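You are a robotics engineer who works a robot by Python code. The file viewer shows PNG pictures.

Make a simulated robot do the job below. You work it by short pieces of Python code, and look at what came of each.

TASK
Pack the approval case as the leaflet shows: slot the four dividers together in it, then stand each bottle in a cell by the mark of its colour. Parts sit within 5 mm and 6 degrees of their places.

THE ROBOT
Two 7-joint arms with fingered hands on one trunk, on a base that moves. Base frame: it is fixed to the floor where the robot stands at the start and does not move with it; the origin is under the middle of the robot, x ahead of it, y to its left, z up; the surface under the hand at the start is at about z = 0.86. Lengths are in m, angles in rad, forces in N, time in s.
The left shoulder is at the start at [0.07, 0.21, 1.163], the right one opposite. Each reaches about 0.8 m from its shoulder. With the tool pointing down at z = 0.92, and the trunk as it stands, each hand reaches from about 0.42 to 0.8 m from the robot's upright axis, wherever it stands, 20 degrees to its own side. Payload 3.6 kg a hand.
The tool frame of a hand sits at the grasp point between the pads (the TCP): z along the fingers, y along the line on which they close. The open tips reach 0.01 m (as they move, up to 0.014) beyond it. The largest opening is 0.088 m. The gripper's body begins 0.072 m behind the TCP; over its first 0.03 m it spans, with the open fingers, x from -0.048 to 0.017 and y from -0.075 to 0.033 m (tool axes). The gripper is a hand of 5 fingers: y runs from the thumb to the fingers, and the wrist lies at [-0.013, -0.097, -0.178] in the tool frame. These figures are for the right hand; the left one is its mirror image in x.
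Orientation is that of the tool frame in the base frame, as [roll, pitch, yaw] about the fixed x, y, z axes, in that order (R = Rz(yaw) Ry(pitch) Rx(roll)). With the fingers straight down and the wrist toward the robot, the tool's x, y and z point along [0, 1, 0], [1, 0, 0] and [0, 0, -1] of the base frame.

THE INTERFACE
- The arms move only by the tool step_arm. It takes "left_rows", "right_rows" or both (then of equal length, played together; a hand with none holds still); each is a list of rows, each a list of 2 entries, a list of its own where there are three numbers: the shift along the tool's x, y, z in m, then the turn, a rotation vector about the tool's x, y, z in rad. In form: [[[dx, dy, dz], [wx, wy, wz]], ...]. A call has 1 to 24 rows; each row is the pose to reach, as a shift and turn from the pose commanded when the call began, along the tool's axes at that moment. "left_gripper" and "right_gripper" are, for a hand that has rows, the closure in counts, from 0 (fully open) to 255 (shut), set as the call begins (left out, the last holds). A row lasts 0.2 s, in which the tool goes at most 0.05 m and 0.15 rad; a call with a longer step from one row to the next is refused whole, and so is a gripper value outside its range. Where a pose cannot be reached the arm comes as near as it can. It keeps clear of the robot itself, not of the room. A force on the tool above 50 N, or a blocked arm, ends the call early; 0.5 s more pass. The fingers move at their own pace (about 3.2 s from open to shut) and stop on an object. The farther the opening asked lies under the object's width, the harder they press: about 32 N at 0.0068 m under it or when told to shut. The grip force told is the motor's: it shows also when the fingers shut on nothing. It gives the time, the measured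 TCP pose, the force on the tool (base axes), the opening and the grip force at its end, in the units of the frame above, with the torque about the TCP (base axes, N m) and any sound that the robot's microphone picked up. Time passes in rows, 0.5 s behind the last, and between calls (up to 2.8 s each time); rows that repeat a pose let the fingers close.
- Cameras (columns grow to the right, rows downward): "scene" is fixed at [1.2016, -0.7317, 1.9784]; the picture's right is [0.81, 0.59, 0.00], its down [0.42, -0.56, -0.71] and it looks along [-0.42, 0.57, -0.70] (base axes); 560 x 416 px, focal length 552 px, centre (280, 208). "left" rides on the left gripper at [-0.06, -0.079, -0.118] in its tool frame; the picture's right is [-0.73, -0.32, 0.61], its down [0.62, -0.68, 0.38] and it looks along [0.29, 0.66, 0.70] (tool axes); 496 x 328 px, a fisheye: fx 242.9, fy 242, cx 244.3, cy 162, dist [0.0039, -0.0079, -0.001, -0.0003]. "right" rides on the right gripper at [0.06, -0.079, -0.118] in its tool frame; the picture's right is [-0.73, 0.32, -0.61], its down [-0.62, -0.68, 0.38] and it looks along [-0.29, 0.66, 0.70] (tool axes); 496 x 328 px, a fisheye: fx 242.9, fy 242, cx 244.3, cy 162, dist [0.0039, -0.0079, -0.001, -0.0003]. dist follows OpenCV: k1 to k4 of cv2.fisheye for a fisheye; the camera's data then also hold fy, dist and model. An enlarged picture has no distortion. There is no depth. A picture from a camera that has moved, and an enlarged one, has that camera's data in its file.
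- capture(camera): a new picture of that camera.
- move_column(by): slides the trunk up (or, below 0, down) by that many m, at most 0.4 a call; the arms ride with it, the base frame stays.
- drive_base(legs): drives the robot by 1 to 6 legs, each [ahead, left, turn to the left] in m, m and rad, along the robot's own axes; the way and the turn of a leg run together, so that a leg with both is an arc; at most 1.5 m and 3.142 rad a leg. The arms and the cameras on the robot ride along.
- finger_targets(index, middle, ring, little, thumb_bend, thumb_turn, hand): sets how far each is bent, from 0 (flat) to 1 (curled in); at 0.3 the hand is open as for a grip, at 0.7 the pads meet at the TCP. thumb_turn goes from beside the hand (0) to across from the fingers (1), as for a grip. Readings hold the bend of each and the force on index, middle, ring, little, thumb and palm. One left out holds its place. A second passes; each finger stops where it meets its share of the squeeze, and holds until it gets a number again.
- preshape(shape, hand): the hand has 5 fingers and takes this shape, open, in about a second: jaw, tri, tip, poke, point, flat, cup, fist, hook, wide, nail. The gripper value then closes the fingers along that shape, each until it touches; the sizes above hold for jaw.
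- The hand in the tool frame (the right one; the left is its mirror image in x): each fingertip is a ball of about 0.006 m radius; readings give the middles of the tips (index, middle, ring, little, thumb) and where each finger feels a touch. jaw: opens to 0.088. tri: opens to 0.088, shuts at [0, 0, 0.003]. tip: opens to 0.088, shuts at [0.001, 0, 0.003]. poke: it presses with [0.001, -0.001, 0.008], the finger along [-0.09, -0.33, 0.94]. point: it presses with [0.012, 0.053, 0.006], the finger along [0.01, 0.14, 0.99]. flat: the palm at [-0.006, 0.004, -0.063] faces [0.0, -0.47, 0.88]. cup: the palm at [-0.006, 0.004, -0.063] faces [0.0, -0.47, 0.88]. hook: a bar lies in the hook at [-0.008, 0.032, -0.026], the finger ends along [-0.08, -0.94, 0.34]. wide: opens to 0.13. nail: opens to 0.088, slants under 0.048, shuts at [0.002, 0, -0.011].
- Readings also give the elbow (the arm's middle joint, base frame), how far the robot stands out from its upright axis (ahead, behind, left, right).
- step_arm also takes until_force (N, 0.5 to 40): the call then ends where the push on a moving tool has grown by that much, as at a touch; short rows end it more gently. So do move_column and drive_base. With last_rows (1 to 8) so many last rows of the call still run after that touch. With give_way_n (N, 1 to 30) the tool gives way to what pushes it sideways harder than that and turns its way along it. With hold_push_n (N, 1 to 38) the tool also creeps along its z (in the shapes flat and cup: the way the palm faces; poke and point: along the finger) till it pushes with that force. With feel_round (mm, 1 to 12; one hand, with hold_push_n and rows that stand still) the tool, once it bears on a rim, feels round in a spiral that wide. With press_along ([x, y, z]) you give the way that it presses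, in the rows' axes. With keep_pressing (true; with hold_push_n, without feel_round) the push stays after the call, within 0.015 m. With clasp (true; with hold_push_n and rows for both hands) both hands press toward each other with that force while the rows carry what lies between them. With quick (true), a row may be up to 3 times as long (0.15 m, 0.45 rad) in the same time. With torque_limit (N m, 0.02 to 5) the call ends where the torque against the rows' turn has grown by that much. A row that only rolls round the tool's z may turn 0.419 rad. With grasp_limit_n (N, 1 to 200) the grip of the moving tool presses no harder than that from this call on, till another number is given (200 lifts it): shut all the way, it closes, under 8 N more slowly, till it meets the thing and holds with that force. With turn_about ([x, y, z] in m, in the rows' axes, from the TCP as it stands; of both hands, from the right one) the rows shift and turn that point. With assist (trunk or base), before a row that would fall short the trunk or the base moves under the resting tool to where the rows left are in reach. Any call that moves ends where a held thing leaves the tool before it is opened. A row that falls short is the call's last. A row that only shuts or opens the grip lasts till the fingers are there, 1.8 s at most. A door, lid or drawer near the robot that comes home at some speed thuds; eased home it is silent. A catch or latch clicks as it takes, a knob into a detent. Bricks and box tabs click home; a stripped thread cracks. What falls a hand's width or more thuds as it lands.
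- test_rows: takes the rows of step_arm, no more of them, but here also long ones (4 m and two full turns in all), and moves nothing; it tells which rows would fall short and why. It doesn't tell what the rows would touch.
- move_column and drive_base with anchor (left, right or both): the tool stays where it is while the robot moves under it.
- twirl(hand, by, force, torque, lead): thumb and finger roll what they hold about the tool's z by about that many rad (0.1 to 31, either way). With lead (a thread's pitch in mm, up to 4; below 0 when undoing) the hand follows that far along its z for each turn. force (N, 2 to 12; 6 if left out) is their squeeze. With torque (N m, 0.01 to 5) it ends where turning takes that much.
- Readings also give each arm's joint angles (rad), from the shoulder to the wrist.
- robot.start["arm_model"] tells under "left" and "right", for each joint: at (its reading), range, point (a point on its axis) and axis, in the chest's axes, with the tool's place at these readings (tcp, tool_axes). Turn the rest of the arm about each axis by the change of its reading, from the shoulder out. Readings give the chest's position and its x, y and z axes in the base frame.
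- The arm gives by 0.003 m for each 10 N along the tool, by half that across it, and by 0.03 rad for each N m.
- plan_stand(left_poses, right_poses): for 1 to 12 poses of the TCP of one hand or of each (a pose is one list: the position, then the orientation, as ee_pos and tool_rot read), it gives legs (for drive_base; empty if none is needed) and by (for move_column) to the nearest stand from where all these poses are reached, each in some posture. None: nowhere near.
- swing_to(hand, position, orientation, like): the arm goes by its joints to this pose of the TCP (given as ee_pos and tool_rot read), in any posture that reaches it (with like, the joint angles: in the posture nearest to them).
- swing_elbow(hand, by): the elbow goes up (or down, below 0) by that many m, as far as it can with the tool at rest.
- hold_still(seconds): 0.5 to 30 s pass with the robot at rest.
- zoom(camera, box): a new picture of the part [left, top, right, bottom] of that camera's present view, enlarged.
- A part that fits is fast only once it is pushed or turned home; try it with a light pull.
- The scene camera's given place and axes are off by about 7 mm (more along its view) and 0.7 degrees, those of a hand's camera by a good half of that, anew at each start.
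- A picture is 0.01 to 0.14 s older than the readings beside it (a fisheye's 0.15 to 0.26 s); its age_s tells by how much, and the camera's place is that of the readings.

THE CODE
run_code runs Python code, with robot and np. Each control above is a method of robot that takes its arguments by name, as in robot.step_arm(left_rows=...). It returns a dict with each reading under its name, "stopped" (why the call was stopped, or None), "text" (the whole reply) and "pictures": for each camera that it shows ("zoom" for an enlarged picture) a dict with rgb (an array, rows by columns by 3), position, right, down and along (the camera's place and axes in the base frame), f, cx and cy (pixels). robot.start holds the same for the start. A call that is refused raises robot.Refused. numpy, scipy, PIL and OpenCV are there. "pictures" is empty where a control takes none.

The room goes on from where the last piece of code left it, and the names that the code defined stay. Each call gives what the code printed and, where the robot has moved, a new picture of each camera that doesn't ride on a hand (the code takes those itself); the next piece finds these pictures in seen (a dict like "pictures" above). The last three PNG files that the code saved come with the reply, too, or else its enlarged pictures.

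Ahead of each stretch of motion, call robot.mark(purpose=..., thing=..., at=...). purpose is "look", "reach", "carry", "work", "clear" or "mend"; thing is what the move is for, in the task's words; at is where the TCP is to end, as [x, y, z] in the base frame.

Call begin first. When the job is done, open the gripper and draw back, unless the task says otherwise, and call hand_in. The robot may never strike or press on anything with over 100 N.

Request:
begin()

```text
The code runs in /workdir/runs/start0.
time: 0.0
left_ee_pos: [0.488, 0.2853, 1.1403]
left_tool_rot: [-3.139, 0.001, 1.57]
left_force: [0.0, -0.4, -0.6]
left_moment: [-0.03, 0.0, 0.01]
left_width: 0.0877
left_grasp_force: 0.0
left_shape: jaw
left_bend: [0.3, 0.3, 0.3, 0.3, 0.3, 0.97]
left_finger forces: [0.1, 0.1, 0.0, 0.0, 0.0, 0.1]
left_fingertips: [[-0.0048, 0.0487, 0.0018], [0.0083, 0.0503, 0.0038], [0.0229, 0.0497, 0.0], [0.0367, 0.0477, -0.0159], [-0.0003, -0.0503, 0.0012]]
left_joint angles: [2.115, 1.218, -1.67, 2.032, 1.452, -1.412, 0.826]
left_elbow: [0.1839, 0.4888, 1.2309]
right_ee_pos: [0.5271, -0.2111, 1.17]
right_tool_rot: [-3.139, -0.002, 1.569]
right_force: [-0.2, 0.2, 0.7]
right_moment: [-0.02, 0.0, -0.04]
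right_width: 0.0878
right_grasp_force: 0.0
right_shape: jaw
right_bend: [0.3, 0.3, 0.3, 0.3, 0.3, 0.97]
right_finger forces: [0.0, 0.1, 0.0, 0.0, 0.0, 0.0]
right_fingertips: [[0.0053, 0.0489, 0.0023], [-0.0092, 0.0503, 0.0035], [-0.0232, 0.0502, -0.0003], [-0.0363, 0.0481, -0.016], [0.0009, -0.0492, 0.0012]]
right_joint angles: [2.147, 0.934, -1.693, 1.864, 1.477, -1.412, 0.941]
right_elbow: [0.2452, -0.4445, 1.2708]
trunk travel left (down, up): [-0.698, 0.242]
robot x, y, heading: [0.0025, -0.0023, -0.001]
stands out: [0.591, 0.267, 0.556, 0.508]
chest position: [0.0031, -0.0001, 1.1625]
chest axes: [[1.0, 0.0, -0.0025], [0.0, 1.0, -0.0003], [0.0025, 0.0003, 1.0]]
at 0 s; pictures: scene
```

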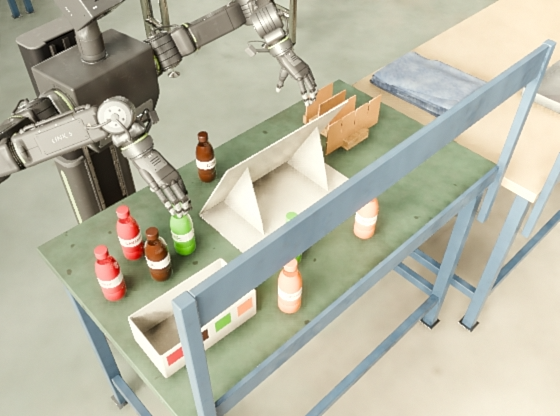

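```python
from PIL import Image
import json
def save(p,name):
    Image.fromarray(p['rgb']).save(name)
print(robot.start.keys())
print(json.dumps(robot.start['arm_model'],default=str)[:4000])
l=robot.capture(camera='left'); r=robot.capture(camera='right')
print(l['text'])
L=l['pictures']['left'];Rr=r['pictures']['right']
print({k:v for k,v in L.items() if k!='rgb'})
print({k:v for k,v in Rr.items() if k!='rgb'})
Image.fromarray(L['rgb']).resize((992,656),Image.LANCZOS).save('l.png');Image.fromarray(Rr['rgb']).resize((992,656),Image.LANCZOS).save('r.png')
z=robot.zoom(camera='scene',box=[20,60,440,400])
print(z['text'])
Z=z['pictures']['zoom'];print(Z['rgb'].shape);save(Z,'z.png')
```

```text
dict_keys(['stopped', 'text', 'time', 'left_ee_pos', 'left_tool_rot', 'left_force', 'left_moment', 'left_width', 'left_grasp_force', 'left_shape', 'left_bend', 'left_finger forces', 'left_fingertips', 'left_joint angles', 'left_elbow', 'right_ee_pos', 'right_tool_rot', 'right_force', 'right_moment', 'right_width', 'right_grasp_force', 'right_shape', 'right_bend', 'right_finger forces', 'right_fingertips', 'right_joint angles', 'right_elbow', 'trunk travel left (down, up)', 'robot x, y, heading', 'stands out', 'chest position', 'chest axes', 'pictures', 'arm_model'])
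{"left": {"at": [2.11569, 1.21754, -1.66958, 2.03156, 1.45124, -1.41267, 0.82537], "range": [[-1.15192, 2.96706], [-0.40143, 2.56563], [-2.56563, 2.56563], [0.03491, 2.51327], [-2.86234, 2.86234], [-1.41372, 1.41372], [-3.00197, 3.00197]], "point": [[0.0671, 0.142, 0.0004], [0.0671, 0.21, 0.0004], [0.0943, 0.2963, 0.017], [0.1825, 0.4877, 0.0674], [0.2597, 0.4401, 0.1033], [0.3842, 0.2964, 0.1587], [0.4175, 0.2964, 0.1149]], "axis": [[0.0, -1.0, -0.0003], [-0.5205, -0.0002, 0.8539], [-0.2954, -0.9382, -0.1803], [0.4389, 0.0344, -0.8979], [-0.6287, 0.7257, -0.2795], [-0.585, -0.6782, -0.4448], [-0.605, -0.0003, 0.7962]], "slides": [false, false, false, false, false, false, false], "tcp": [0.4818, 0.2839, -0.0187], "tool_axes": [[-0.0001, 1.0, 0.0003], [1.0, 0.0001, 0.004], [0.004, 0.0003, -1.0]]}, "right": {"at": [2.14641, 0.9341, -1.69245, 1.86471, 1.4769, -1.41232, 0.94126], "range": [[-1.15192, 2.96706], [-0.40143, 2.56563], [-2.56563, 2.56563], [0.03491, 2.51327], [-2.86234, 2.86234], [-1.41372, 1.41372], [-3.00197, 3.00197]], "point": [[0.0671, -0.1427, 0.0003], [0.0671, -0.2106, 0.0003], [0.113, -0.2846, 0.0301], [0.2413, -0.4401, 0.1096], [0.3134, -0.3832, 0.1425], [0.4241, -0.2253, 0.1873], [0.4574, -0.2253, 0.1435]], "axis": [[0.0, -1.0, -0.0003], [0.5464, 0.0002, -0.8375], [0.4979, -0.8042, 0.3246], [-0.4606, 0.0719, 0.8847], [0.5591, 0.7977, 0.2262], [0.6432, -0.5894, 0.4887], [0.6048, -0.0003, -0.7964]], "slides": [false, false, false, false, false, false, false], "tcp": [0.5217, -0.2127, 0.0099], "tool_axes": [[0.0009, 1.0, 0.0003], [1.0, -0.0009, 0.0037], [0.0037, 0.0003, -1.0]]}}
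taken
{'position': array([0.4082, 0.224 , 1.2594]), 'right': array([-0.3246, -0.7258, -0.6066]), 'down': array([-0.682 ,  0.6239, -0.3816]), 'along': array([ 0.6554,  0.2898, -0.6975]), 'f': 242.9, 'cx': 244.3, 'cy': 162.0, 'fy': 242.0, 'dist': array([ 0.0039, -0.0079, -0.001 , -0.0003]), 'model': 'fisheye', 'age_s': 0.163}
{'position': array([ 0.4485, -0.1517,  1.2886]), 'right': array([ 0.3242, -0.7257,  0.6068]), 'down': array([-0.682 , -0.6238, -0.3817]), 'along': array([ 0.6556, -0.2902, -0.6971]), 'f': 242.9, 'cx': 244.3, 'cy': 162.0, 'fy': 242.0, 'dist': array([ 0.0039, -0.0079, -0.001 , -0.0003]), 'model': 'fisheye', 'age_s': 0.241}
1.22 times; it has an f, cx and cy of its own
(416, 560, 3)
at 0 s; pictures: l.png, r.png, z.png
```

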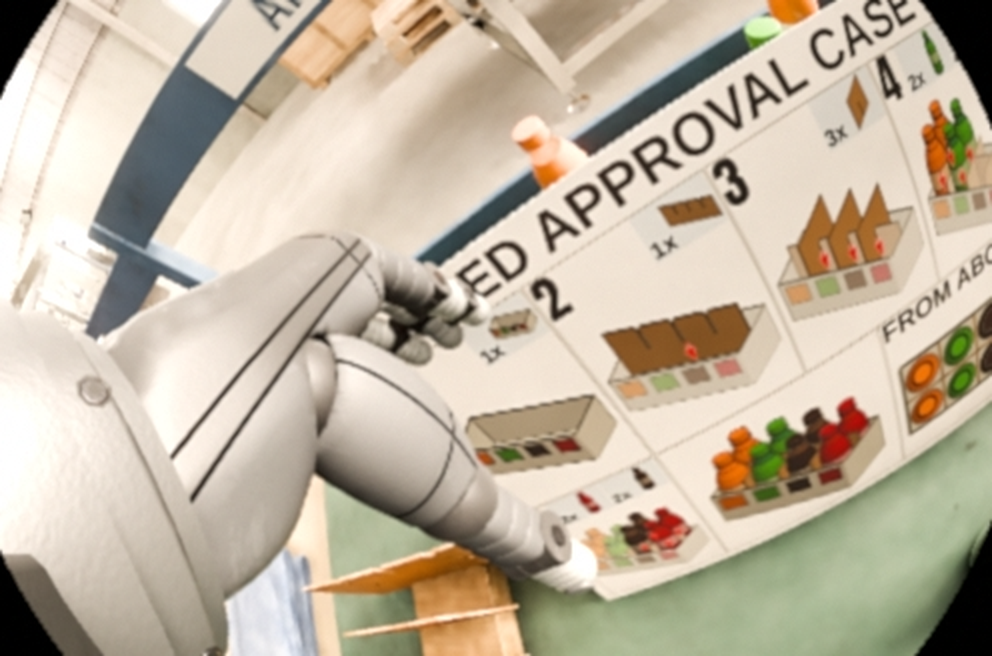

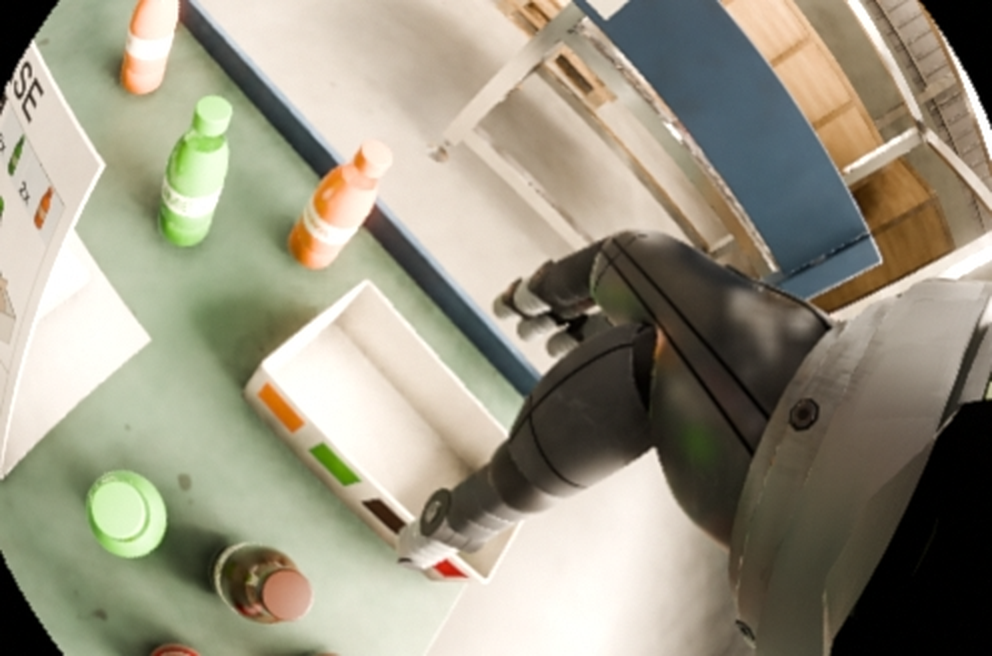

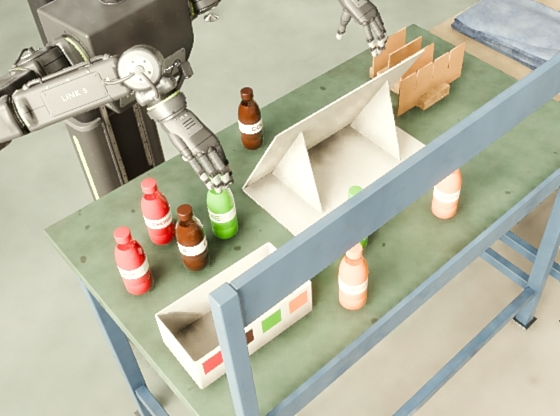

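```python
def zoom(cam,box,name=None,scale=2):
    z=robot.zoom(camera=cam,box=box)
    Z=z['pictures']['zoom']
    if name:
        im=Image.fromarray(Z['rgb']); im=im.resize((int(im.width*scale),int(im.height*scale)),Image.LANCZOS); im.save(name)
    return Z
a=zoom('left',[220,120,400,240],'a.png')
b=zoom('left',[340,10,496,180],'b.png')
c=zoom('left',[270,150,496,310],'c.png')
```

```text
at 0 s; pictures: a.png, b.png, c.png
```

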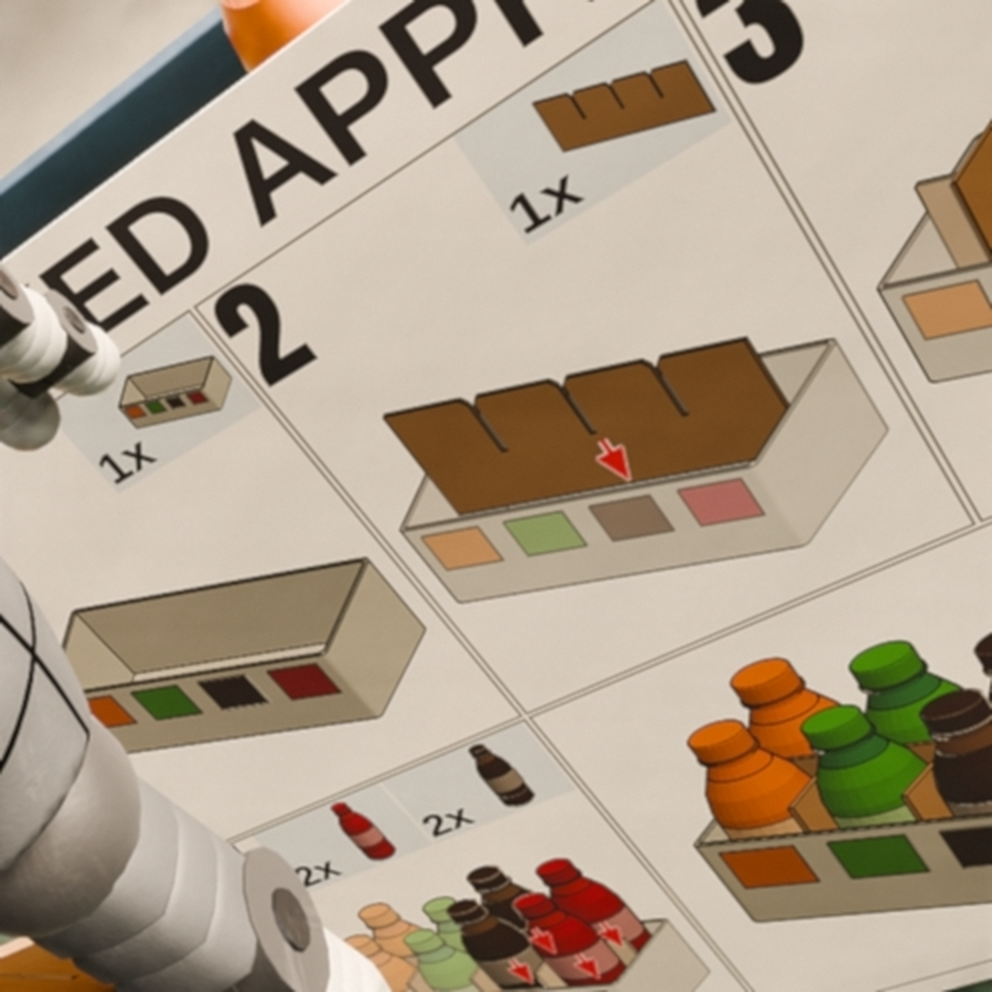

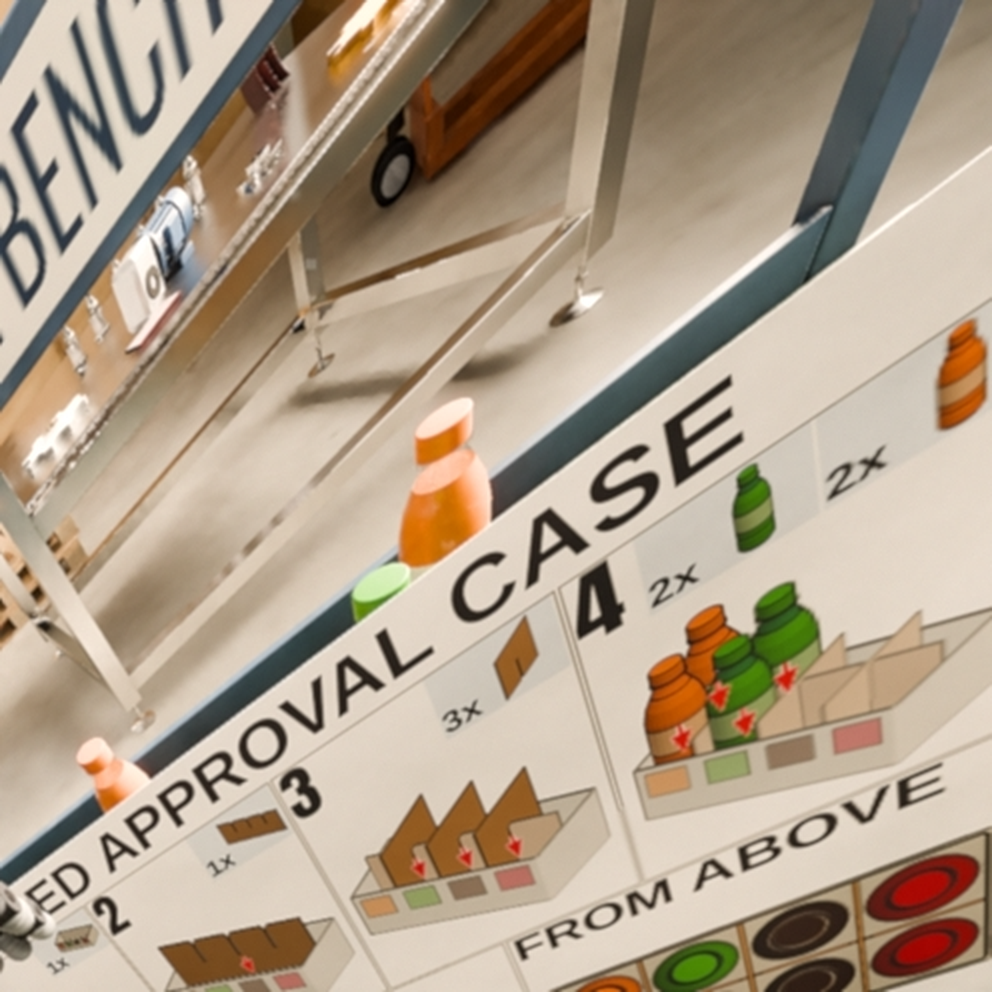

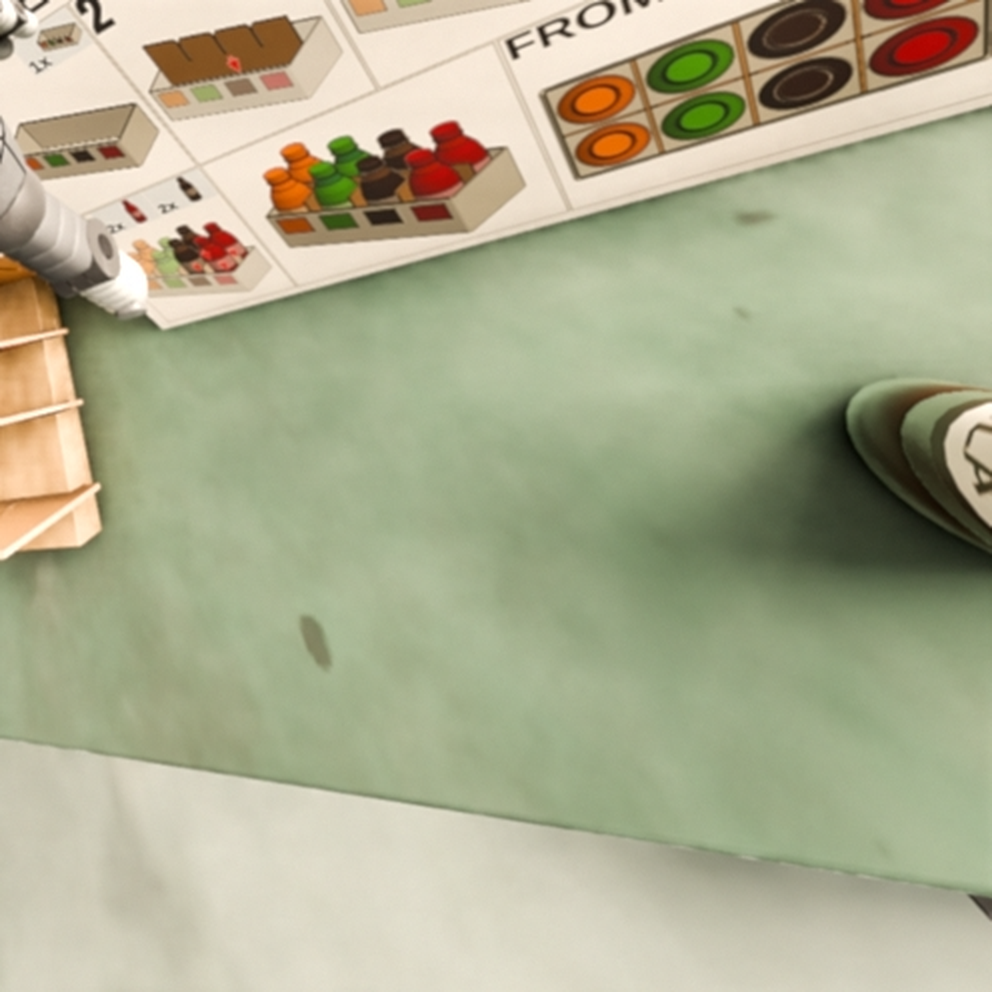

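```python
zd=zoom('scene',[295,75,395,165],'a.png')
zc=zoom('scene',[115,250,275,385],'b.png')
zb=zoom('scene',[80,180,240,310],'c.png')
for z in (zd,zc,zb): print({k:v for k,v in z.items() if k!='rgb'})
```

```text
{'position': array([ 1.2016, -0.7317,  1.9784]), 'right': array([0.8051, 0.5932, 0.    ]), 'down': array([ 0.4157, -0.5641, -0.7135]), 'along': array([-0.4232,  0.5744, -0.7007]), 'f': 2550.5, 'cx': -20.4, 'cy': 614.8, 'age_s': 0.061}
{'position': array([ 1.2016, -0.7317,  1.9784]), 'right': array([0.8051, 0.5932, 0.    ]), 'down': array([ 0.4157, -0.5641, -0.7135]), 'along': array([-0.4232,  0.5744, -0.7007]), 'f': 1700.4, 'cx': 541.9, 'cy': -129.4, 'age_s': 0.061}
{'position': array([ 1.2016, -0.7317,  1.9784]), 'right': array([0.8051, 0.5932, 0.    ]), 'down': array([ 0.4157, -0.5641, -0.7135]), 'along': array([-0.4232,  0.5744, -0.7007]), 'f': 1765.7, 'cx': 664.0, 'cy': 89.6, 'age_s': 0.061}
at 0 s; pictures: a.png, b.png, c.png
```

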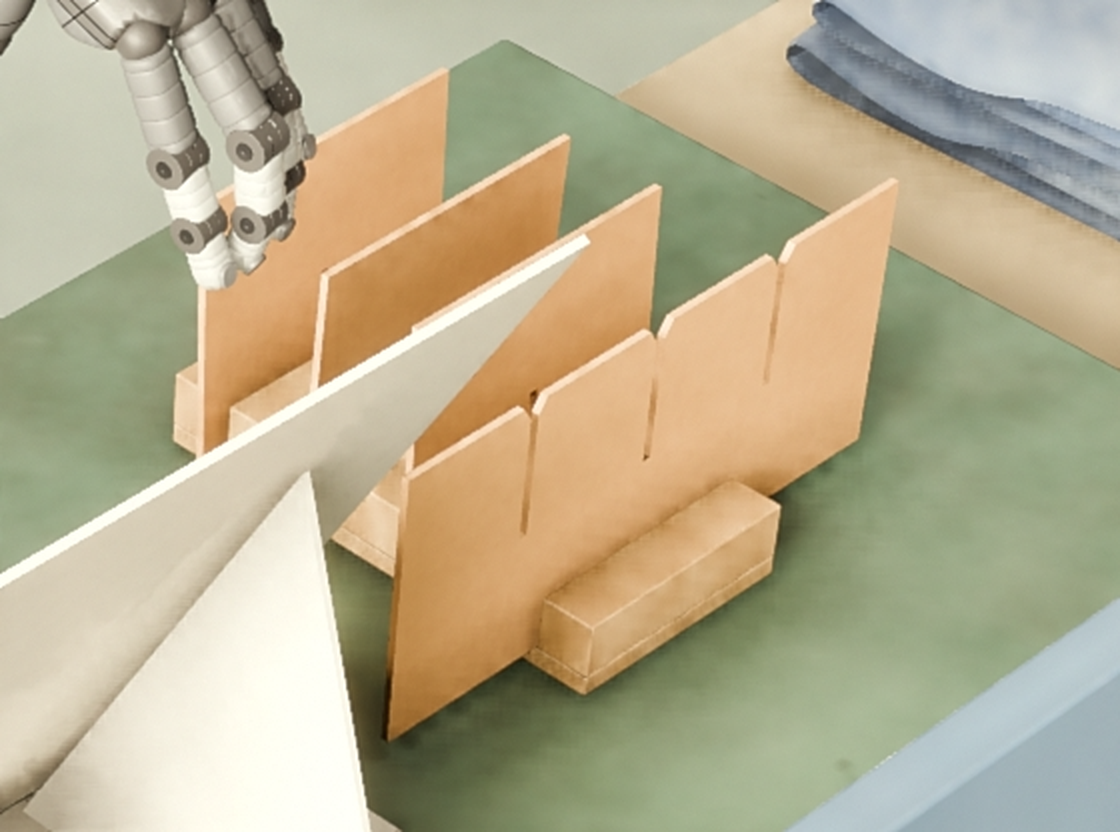

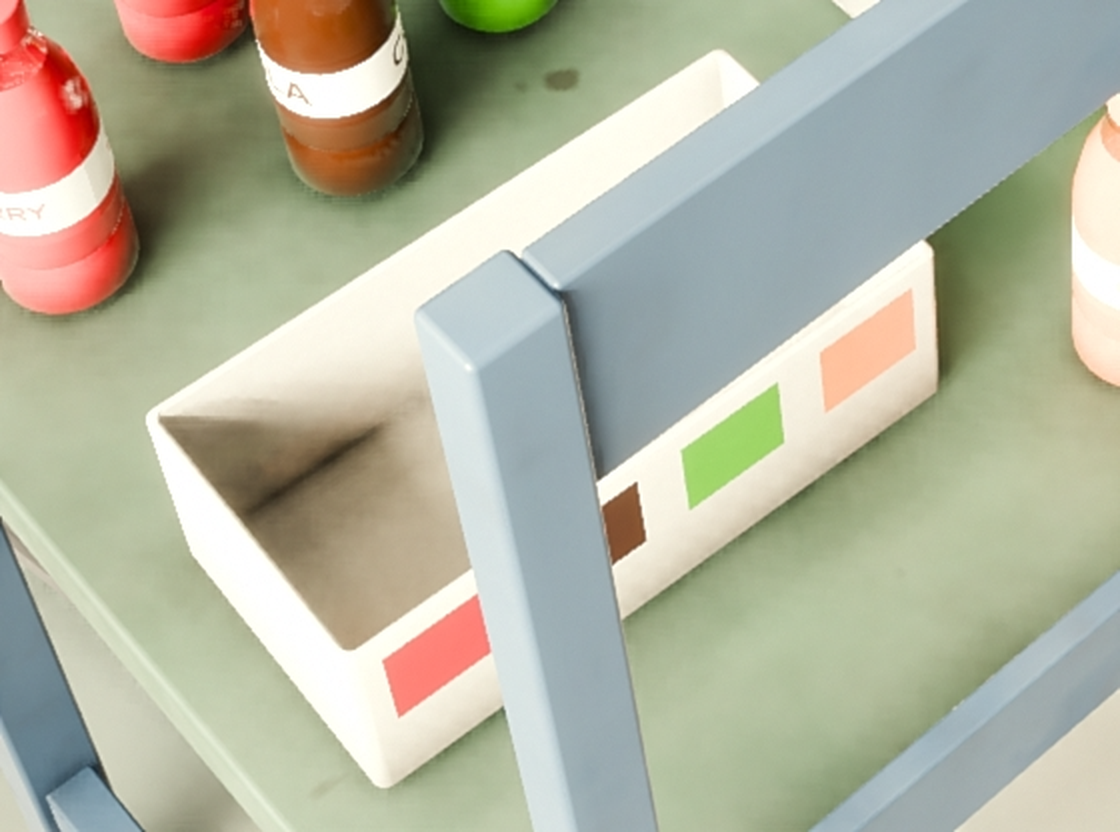

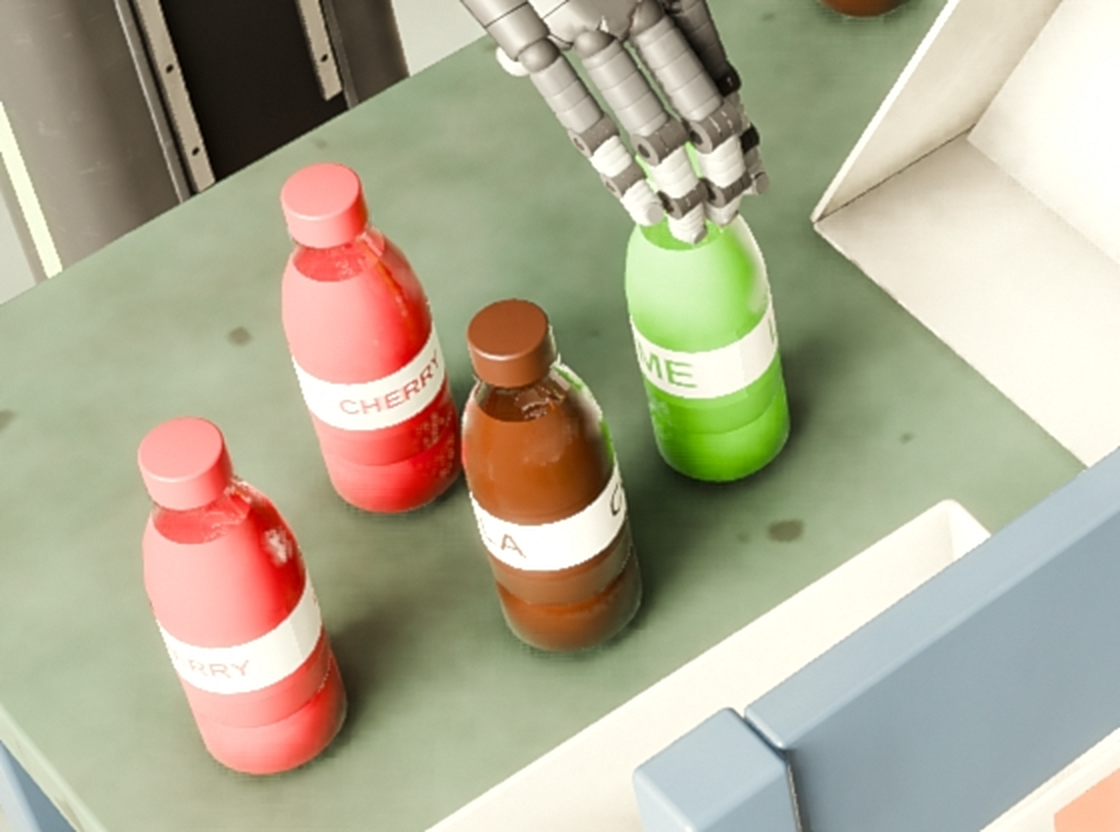

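```python
import cv2
from scipy.spatial.transform import Rotation as Rot
np.set_printoptions(precision=4,suppress=True,linewidth=150)
def ray(P,u,v,s=2):
    u=u/s;v=v/s
    if P.get('model')=='fisheye':
        K=np.array([[P['f'],0,P['cx']],[0,P['fy'],P['cy']],[0,0,1]])
        xd=np.array([(u-P['cx'])/P['f'],(v-P['cy'])/P['fy']]);td=np.linalg.norm(xd);t=td;k=P['dist']
        for i in range(20): t=td/(1+k[0]*t**2+k[1]*t**4+k[2]*t**6+k[3]*t**8)
        d=np.array([*(xd/max(td,1e-9)*np.sin(t)),np.cos(t)])
    else:
        d=np.array([(u-P['cx'])/P['f'],(v-P['cy'])/P.get('fy',P['f']),1])
    w=d[0]*np.array(P['right'])+d[1]*np.array(P['down'])+d[2]*np.array(P['along'])
    return np.array(P['position']),w/np.linalg.norm(w)
def onz(P,u,v,z,s=2):
    o,d=ray(P,u,v,s);return o+d*(z-o[2])/d[2]
def proj(P,X,s=2):
    X=np.array(X)-P['position'];c=np.array([X@P['right'],X@P['down'],X@P['along']])
    if P.get('model')=='fisheye':
        r=np.hypot(c[0],c[1]);t=np.arctan2(r,c[2]);k=P['dist'];td=t*(1+k[0]*t**2+k[1]*t**4+k[2]*t**6+k[3]*t**8)
        return s*np.array([P['cx']+P['f']*td*c[0]/r,P['cy']+P['fy']*td*c[1]/r])
    return s*np.array([P['cx']+P['f']*c[0]/c[2],P['cy']+P.get('fy',P['f'])*c[1]/c[2]])
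def tri(rays):
    A=np.zeros((3,3));b=np.zeros(3)
    for o,d in rays:
        M=np.eye(3)-np.outer(d,d);A+=M;b+=M@o
    X=np.linalg.solve(A,b)
    return X,[float(np.round(np.linalg.norm(np.cross(X-o,d)),4)) for o,d in rays]
def vert(P,top,bot,z0,s=2):
    B=onz(P,*bot,z0,s);o,d=ray(P,*top,s)
    X,e=tri([(o,d),(B,np.array([0,0,1.]))]);return B,X,e
z0=0.86
print('case');print(vert(zc,(348,652),(385,788),z0));print(vert(zc,(148,415),(190,555),z0));print(vert(zc,(930,245),(938,390),z0))
print('long');print(vert(zd,(405,478),(388,741),z0+.005));print(vert(zd,(896,181),(859,439),z0+.005))
print('rack');print(vert(zd,(592,629),(584,694),z0));print(vert(zd,(780,507),(772,571),z0))
for top,bot in [((181,450),(275,715)),((321,192),(392,455)),((508,328),(571,590))]:
    print(vert(zb,top,bot,z0))
rc=zoom('right',[110,120,290,300],'a.png')
rb=zoom('right',[40,0,220,150],'b.png')
rb2=zoom('right',[30,210,180,328],'c.png')
print({k:v for k,v in rc.items() if k!='rgb'})
```

```text
case
(array([ 0.6418, -0.3928,  0.86  ]), array([ 0.642 , -0.3925,  0.952 ]), [0.0004, 0.0004])
(array([ 0.5146, -0.3678,  0.86  ]), array([ 0.515 , -0.3671,  0.9509]), [0.0008, 0.0008])
(array([ 0.6959, -0.1418,  0.86  ]), array([ 0.6958, -0.1419,  0.9535]), [0.0001, 0.0001])
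long
(array([0.5055, 0.4626, 0.865 ]), array([0.5051, 0.4624, 0.9761]), [0.0005, 0.0005])
(array([0.5495, 0.7144, 0.865 ]), array([0.5492, 0.7143, 0.9762]), [0.0003, 0.0003])
rack
(array([0.5435, 0.5306, 0.86  ]), array([0.5436, 0.5307, 0.8886]), [0.0002, 0.0002])
(array([0.561 , 0.6314, 0.86  ]), array([0.5609, 0.6314, 0.8883]), [0.0002, 0.0002])
(array([ 0.3718, -0.3004,  0.86  ]), array([ 0.3716, -0.3009,  1.0177]), [0.0005, 0.0005])
(array([ 0.3084, -0.18  ,  0.86  ]), array([ 0.3087, -0.1796,  1.0145]), [0.0006, 0.0006])
(array([ 0.4204, -0.1871,  0.86  ]), array([ 0.4203, -0.1872,  1.0149]), [0.0001, 0.0001])
{'position': array([ 0.4485, -0.1517,  1.2886]), 'right': array([ 0.3242, -0.7257,  0.6068]), 'down': array([-0.682 , -0.6238, -0.3817]), 'along': array([ 0.6556, -0.2902, -0.6971]), 'f': 534.8, 'cx': 380.2, 'cy': 104.5, 'age_s': 0.241}
at 0 s; pictures: a.png, b.png, c.png
```

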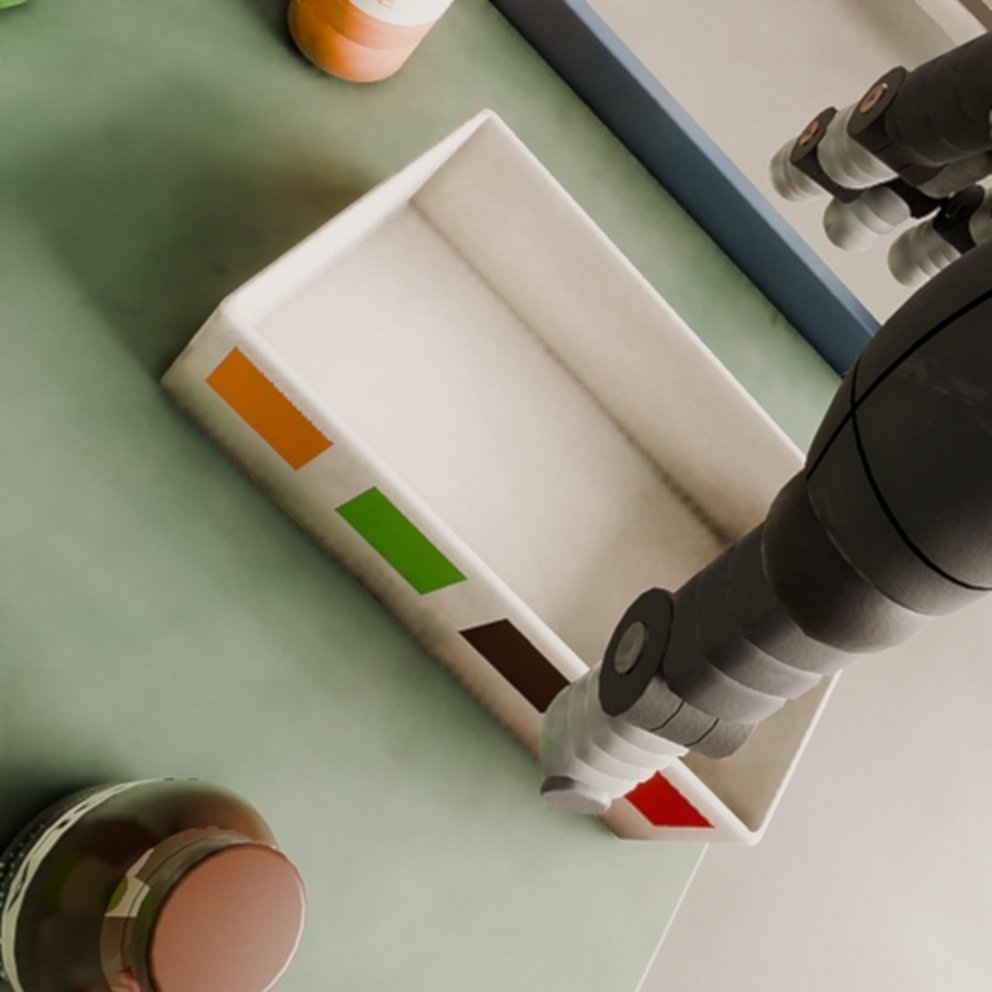

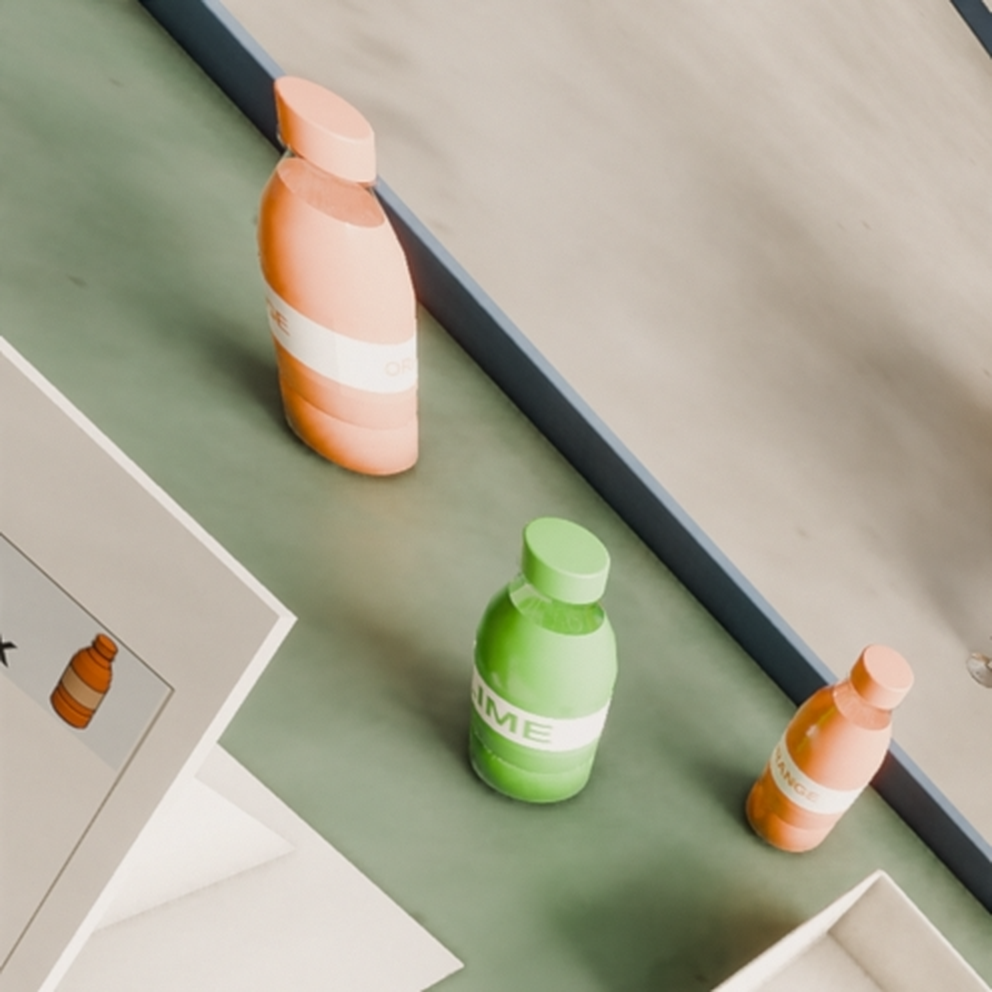

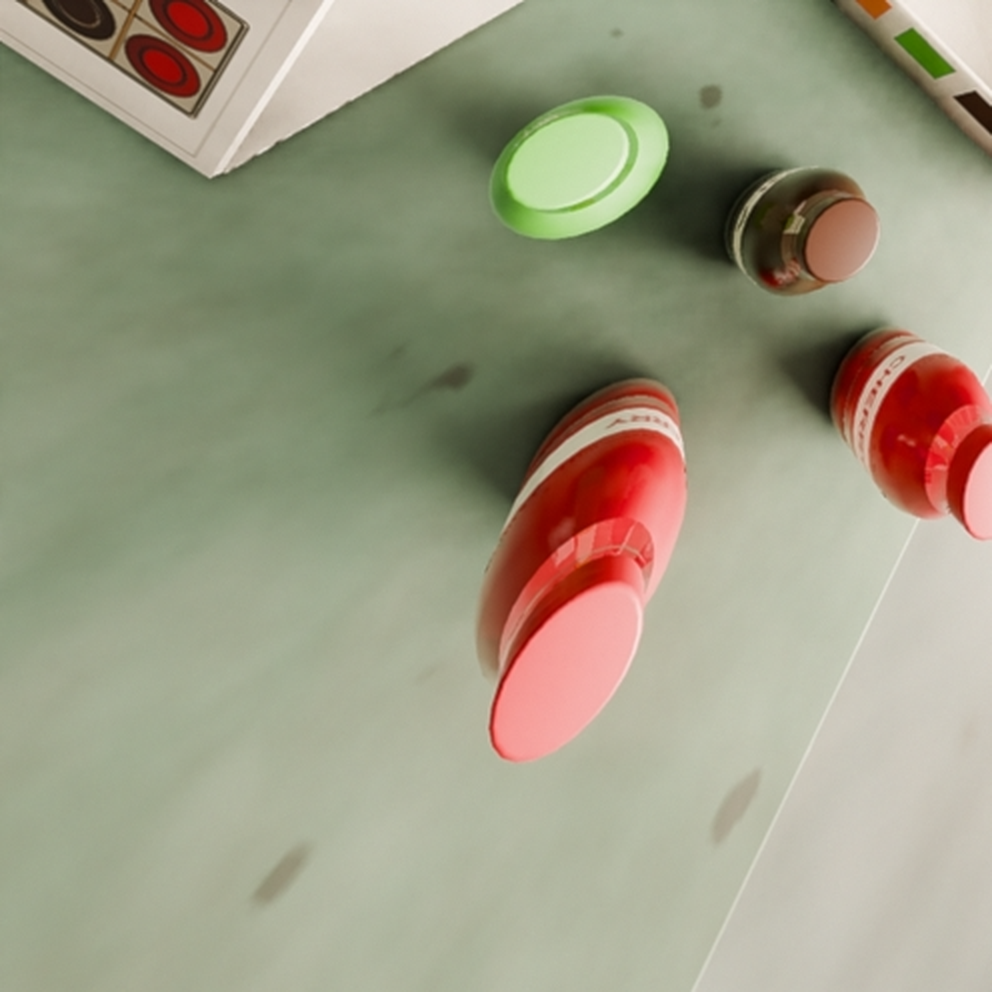

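```python
s1=zoom('scene',[180,85,390,260],'a.png')
s2=zoom('scene',[0,0,560,416],'b.png')
ld=zoom('left',[140,255,280,328],'c.png')
print({k:v for k,v in ld.items() if k!='rgb'})
```

```text
{'position': array([0.4082, 0.224 , 1.2594]), 'right': array([-0.3246, -0.7258, -0.6066]), 'down': array([-0.682 ,  0.6239, -0.3816]), 'along': array([ 0.6554,  0.2898, -0.6975]), 'f': 675.3, 'cx': 376.3, 'cy': -190.3, 'age_s': 0.163}
at 0 s; pictures: a.png, b.png, c.png
```

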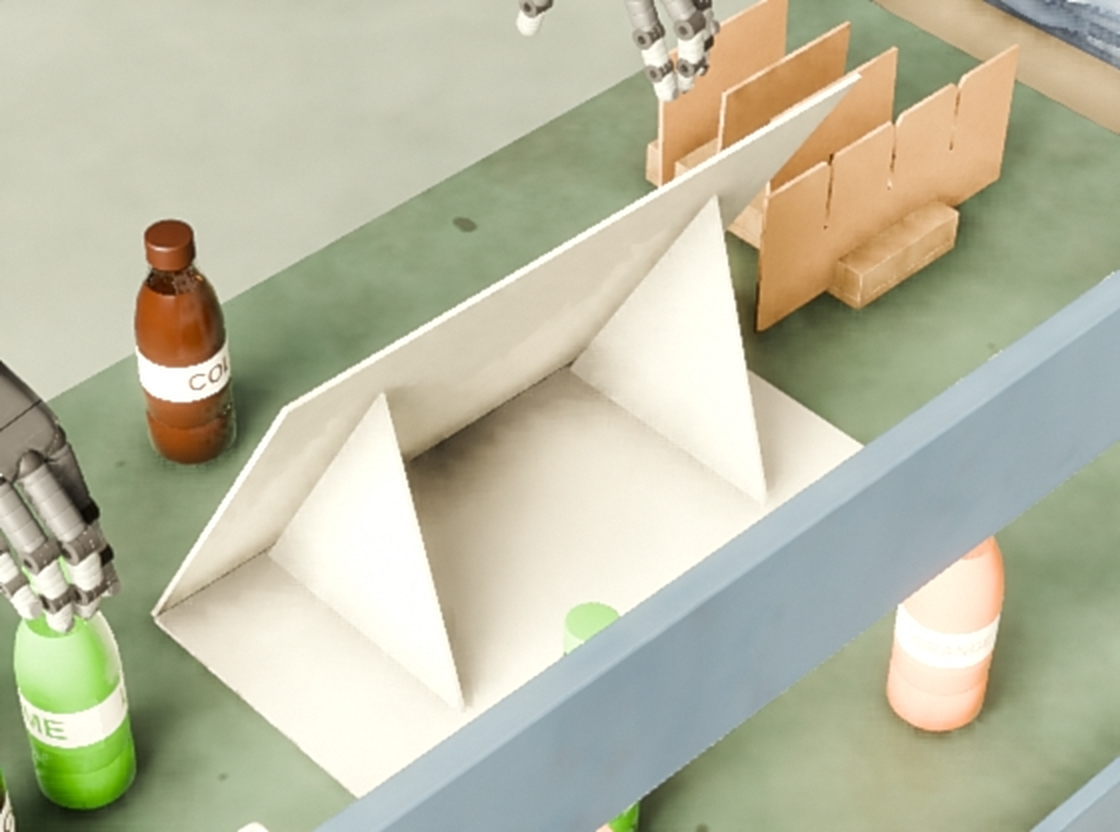

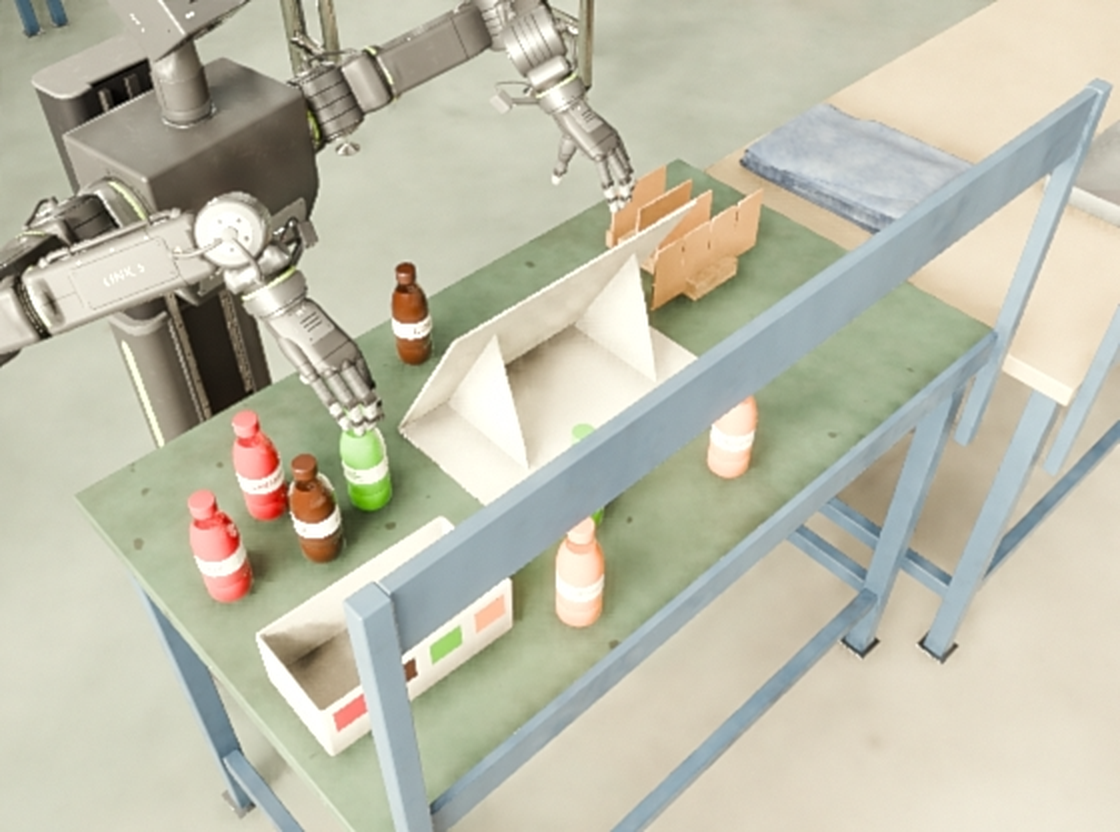

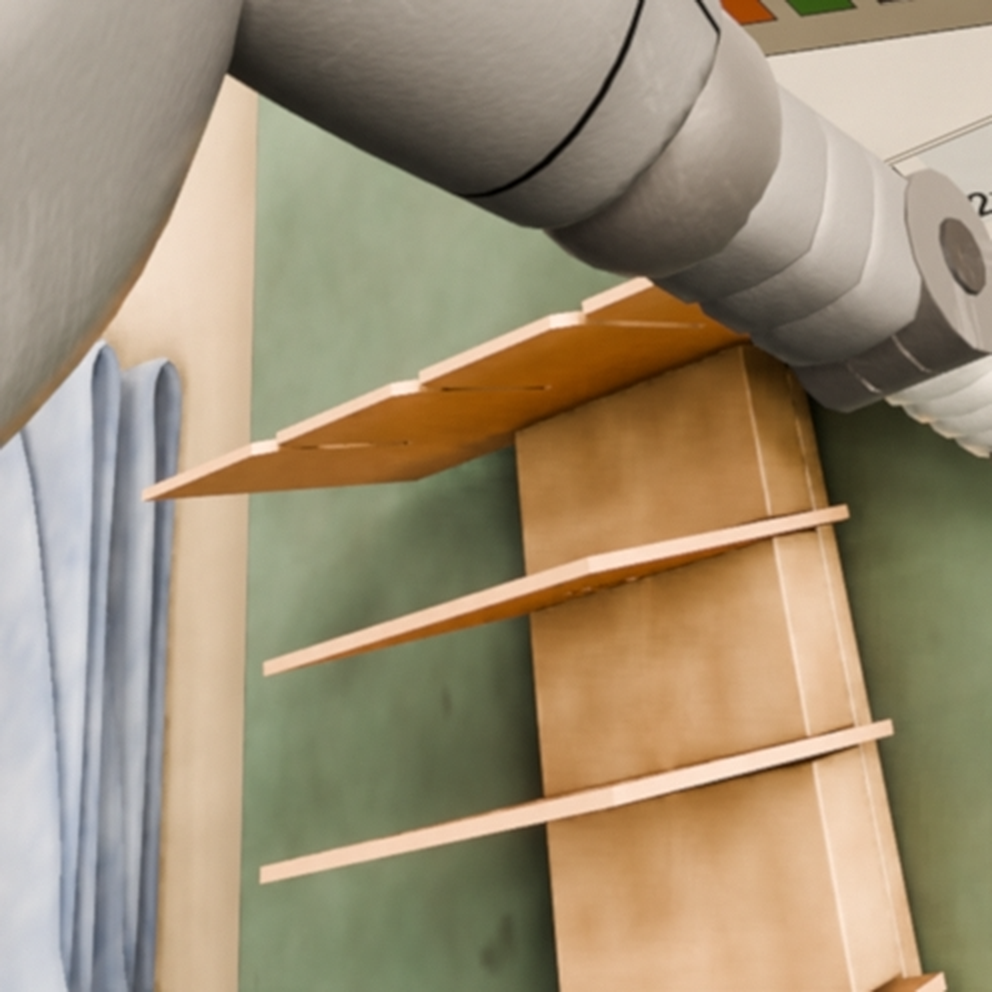

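```python
from scipy.optimize import least_squares
for P in (a,b,c,ld,L): P['cam']='left'
for P in (rc,rb,rb2,Rr): P['cam']='right'
for P in (zd,zc,zb,s1,s2): P['cam']='scene'
def zoom(cam,box,name=None,scale=2):
    z=robot.zoom(camera=cam,box=[float(x) for x in box])
    Z=z['pictures']['zoom'];Z['cam']=cam
    if name: show(Z,name,scale)
    return Z
def show(Z,name,scale=2):
    im=Image.fromarray(Z['rgb']); im=im.resize((int(im.width*scale),int(im.height*scale)),Image.LANCZOS); im.save(name)
def cap(cam,name=None):
    Z=robot.capture(camera=cam)['pictures'][cam];Z['cam']=cam
    if name: show(Z,name)
    return Z
CAL={k:np.zeros(6) for k in ('scene','left','right')}
def cor(P,cal=None):
    x=(cal or CAL)[P['cam']]
    M=np.array([P['right'],P['down'],P['along']]).T
    M2=M@Rot.from_rotvec(x[3:]).as_matrix()
    Q=dict(P);Q['position']=np.array(P['position'])+M@x[:3];Q['right'],Q['down'],Q['along']=M2.T
    return Q
OBS={}
def ob(name,*l):
    OBS.setdefault(name,[]).extend(l)
ob('Lfar',(zd,893,179),(ld,143,495))
ob('S1far',(zd,658,185),(ld,264,668))
ob('S2far',(zd,567,136),(ld,261,875))
ob('S2near',(zd,324,273),(ld,612,796))
ob('S1near',(zd,414,327),(ld,589,565))
ob('sp1',(s1,464,225),(c,316,642))
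ob('sp2',(zb,785,530),(rb2,710,96))
ob('sp3',(zb,238,336),(rb2,281,873))
ob('sp4',(zb,907,437),(rb2,616,33))
ob('leafTR',(s1,285,410),(rb,290,617))
ob('leafBR',(zb,812,216),(rb2,212,178))
ob('O1',(b,443,418),(rb,887,665))
ob('G2',(b,380,582),(rb,566,547),(s1,592,617))
ob('O2',(b,94,746),(rb,324,110))
ob('R1',(zb,321,188),(rb2,570,664))
ob('C1',(zb,508,324),(rb2,842,239))
ob('cNR',(zc,148,415),(rc,757,843))
ob('cNL',(zc,720,50),(rc,221,304))
ob('cFL',(zc,931,245),(rc,487,109))
ZG={'table':['sp1','sp2','sp3','sp4'],'cap':['O1','G2','O2','R1','C1'],'div':['Lfar','S1far','S2far','S2near','S1near'],'rim':['cNR','cNL','cFL']}
PT={}
def BA(verbose=True):
    names=list(OBS);cams=['scene','left','right']
    x0=np.concatenate([CAL[k] for k in cams]+[tri([ray(cor(P),u,v) for P,u,v in OBS[n]])[0] for n in names])
    def f(x,det=False):
        cal={k:x[6*i:6*i+6] for i,k in enumerate(cams)};X={n:x[18+3*i:21+3*i] for i,n in enumerate(names)}
        r=[];cache={};D={}
        for k in cams:
            sp,sa=((np.array([.005,.005,.008]),.008) if k=='scene' else (np.array([.0025,.0025,.004]),.0045))
            r+=list(cal[k][:3]/sp)+list(cal[k][3:]/sa)
        for n in names:
            for P,u,v in OBS[n]:
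                if id(P) not in cache: cache[id(P)]=cor(P,cal)
                o,d=ray(cache[id(P)],u,v);e=np.cross(X[n]-o,d);r+=list(e/0.0005);D.setdefault(n,[]).append(round(float(np.linalg.norm(e))*1000,1))
        for g,ns in ZG.items():
            z=np.array([X[n][2] for n in ns if n in X]);r+=list((z-z.mean())/0.0004)
            if g=='table': r.append((z.mean()-.86)/.004)
        if det: return cal,X,D
        return np.array(r)
    s=least_squares(f,x0,loss='soft_l1',f_scale=2.,x_scale=.001)
    cal,X,D=f(s.x,True);CAL.update(cal);PT.update(X)
    sd=np.sqrt(np.diag(np.linalg.inv(s.jac.T@s.jac)))
    for i,k in enumerate(cams): print(k,CAL[k],'sd',sd[6*i:6*i+6])
    if verbose:
        for n in names: print(n,X[n],D[n])
BA()
S2=cor(s2)
zt=np.mean([PT[n][2] for n in ZG['table']])
print('table corners',onz(S2,76,496,zt),onz(S2,677,159,zt),onz(S2,990,335,zt))
print('post',vert(S2,(1097,85),(1000,340),zt))
print('leaf TL',onz(cor(zd),586,240,PT['leafTR'][2]),'BL',onz(cor(c),163,328,zt))
zcap=np.mean([PT[n][2] for n in ZG['cap']])
print('C2',onz(cor(s1),169,235,zcap),'R2',onz(cor(zb),181,446,zcap),'G1',onz(cor(rb2),569,160,zcap))
```

```text
scene [ 0.0029  0.0083  0.0044 -0.0131 -0.0081 -0.0083] sd [0.0035 0.0046 0.0065 0.0028 0.0024 0.0025]
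left [-0.0001 -0.0002  0.001   0.0038 -0.0013  0.0016] sd [0.002  0.0021 0.0026 0.0033 0.0028 0.0025]
right [ 0.0002  0.0004 -0.0065 -0.0026 -0.005   0.0022] sd [0.002  0.0019 0.0027 0.0027 0.0032 0.0024]
Lfar [0.5624 0.6534 0.9776] [0.1, 0.1]
S1far [0.4997 0.6016 0.9775] [0.1, 0.1]
S2far [0.4585 0.6085 0.9775] [0.2, 0.2]
S2near [0.4381 0.4887 0.9777] [0.3, 0.2]
S1near [0.4791 0.4813 0.9777] [0.1, 0.2]
sp1 [0.2925 0.3948 0.8606] [0.3, 0.2]
sp2 [ 0.4887 -0.1445  0.8607] [0.3, 0.3]
sp3 [ 0.2312 -0.2072  0.8607] [0.2, 0.1]
sp4 [ 0.4946 -0.0783  0.8606] [0.0, 0.0]
leafTR [ 0.5307 -0.0402  1.1241] [0.5, 0.5]
leafBR [ 0.3808 -0.0129  0.8667] [0.5, 0.5]
O1 [ 0.7583 -0.1026  1.0266] [0.1, 0.1]
G2 [0.678  0.0126 1.0263] [0.3, 0.9, 0.6]
O2 [0.7768 0.2037 1.0268] [0.3, 0.4]
R1 [ 0.3436 -0.2168  1.0266] [0.2, 0.2]
C1 [ 0.4501 -0.223   1.0266] [0.0, 0.0]
cNR [ 0.5347 -0.3914  0.9501] [0.2, 0.2]
cNL [ 0.5851 -0.1431  0.9498] [1.0, 0.9]
cFL [ 0.709  -0.1681  0.9501] [0.6, 0.5]
table corners [ 0.1227 -0.358   0.8606] [0.3134 0.8073 0.8606] [0.9619 0.6803 0.8606]
post (array([0.9784, 0.6784, 0.8606]), array([0.979 , 0.6785, 1.2833]), [0.0006, 0.0006])
leaf TL [0.6022 0.368  1.1241] BL [0.4522 0.3993 0.8606]
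C2 [0.298  0.1147 1.0266] R2 [ 0.4012 -0.3323  1.0266] G1 [ 0.4371 -0.1255  1.0266]
at 0 s; pictures: none, as the robot has not moved
```

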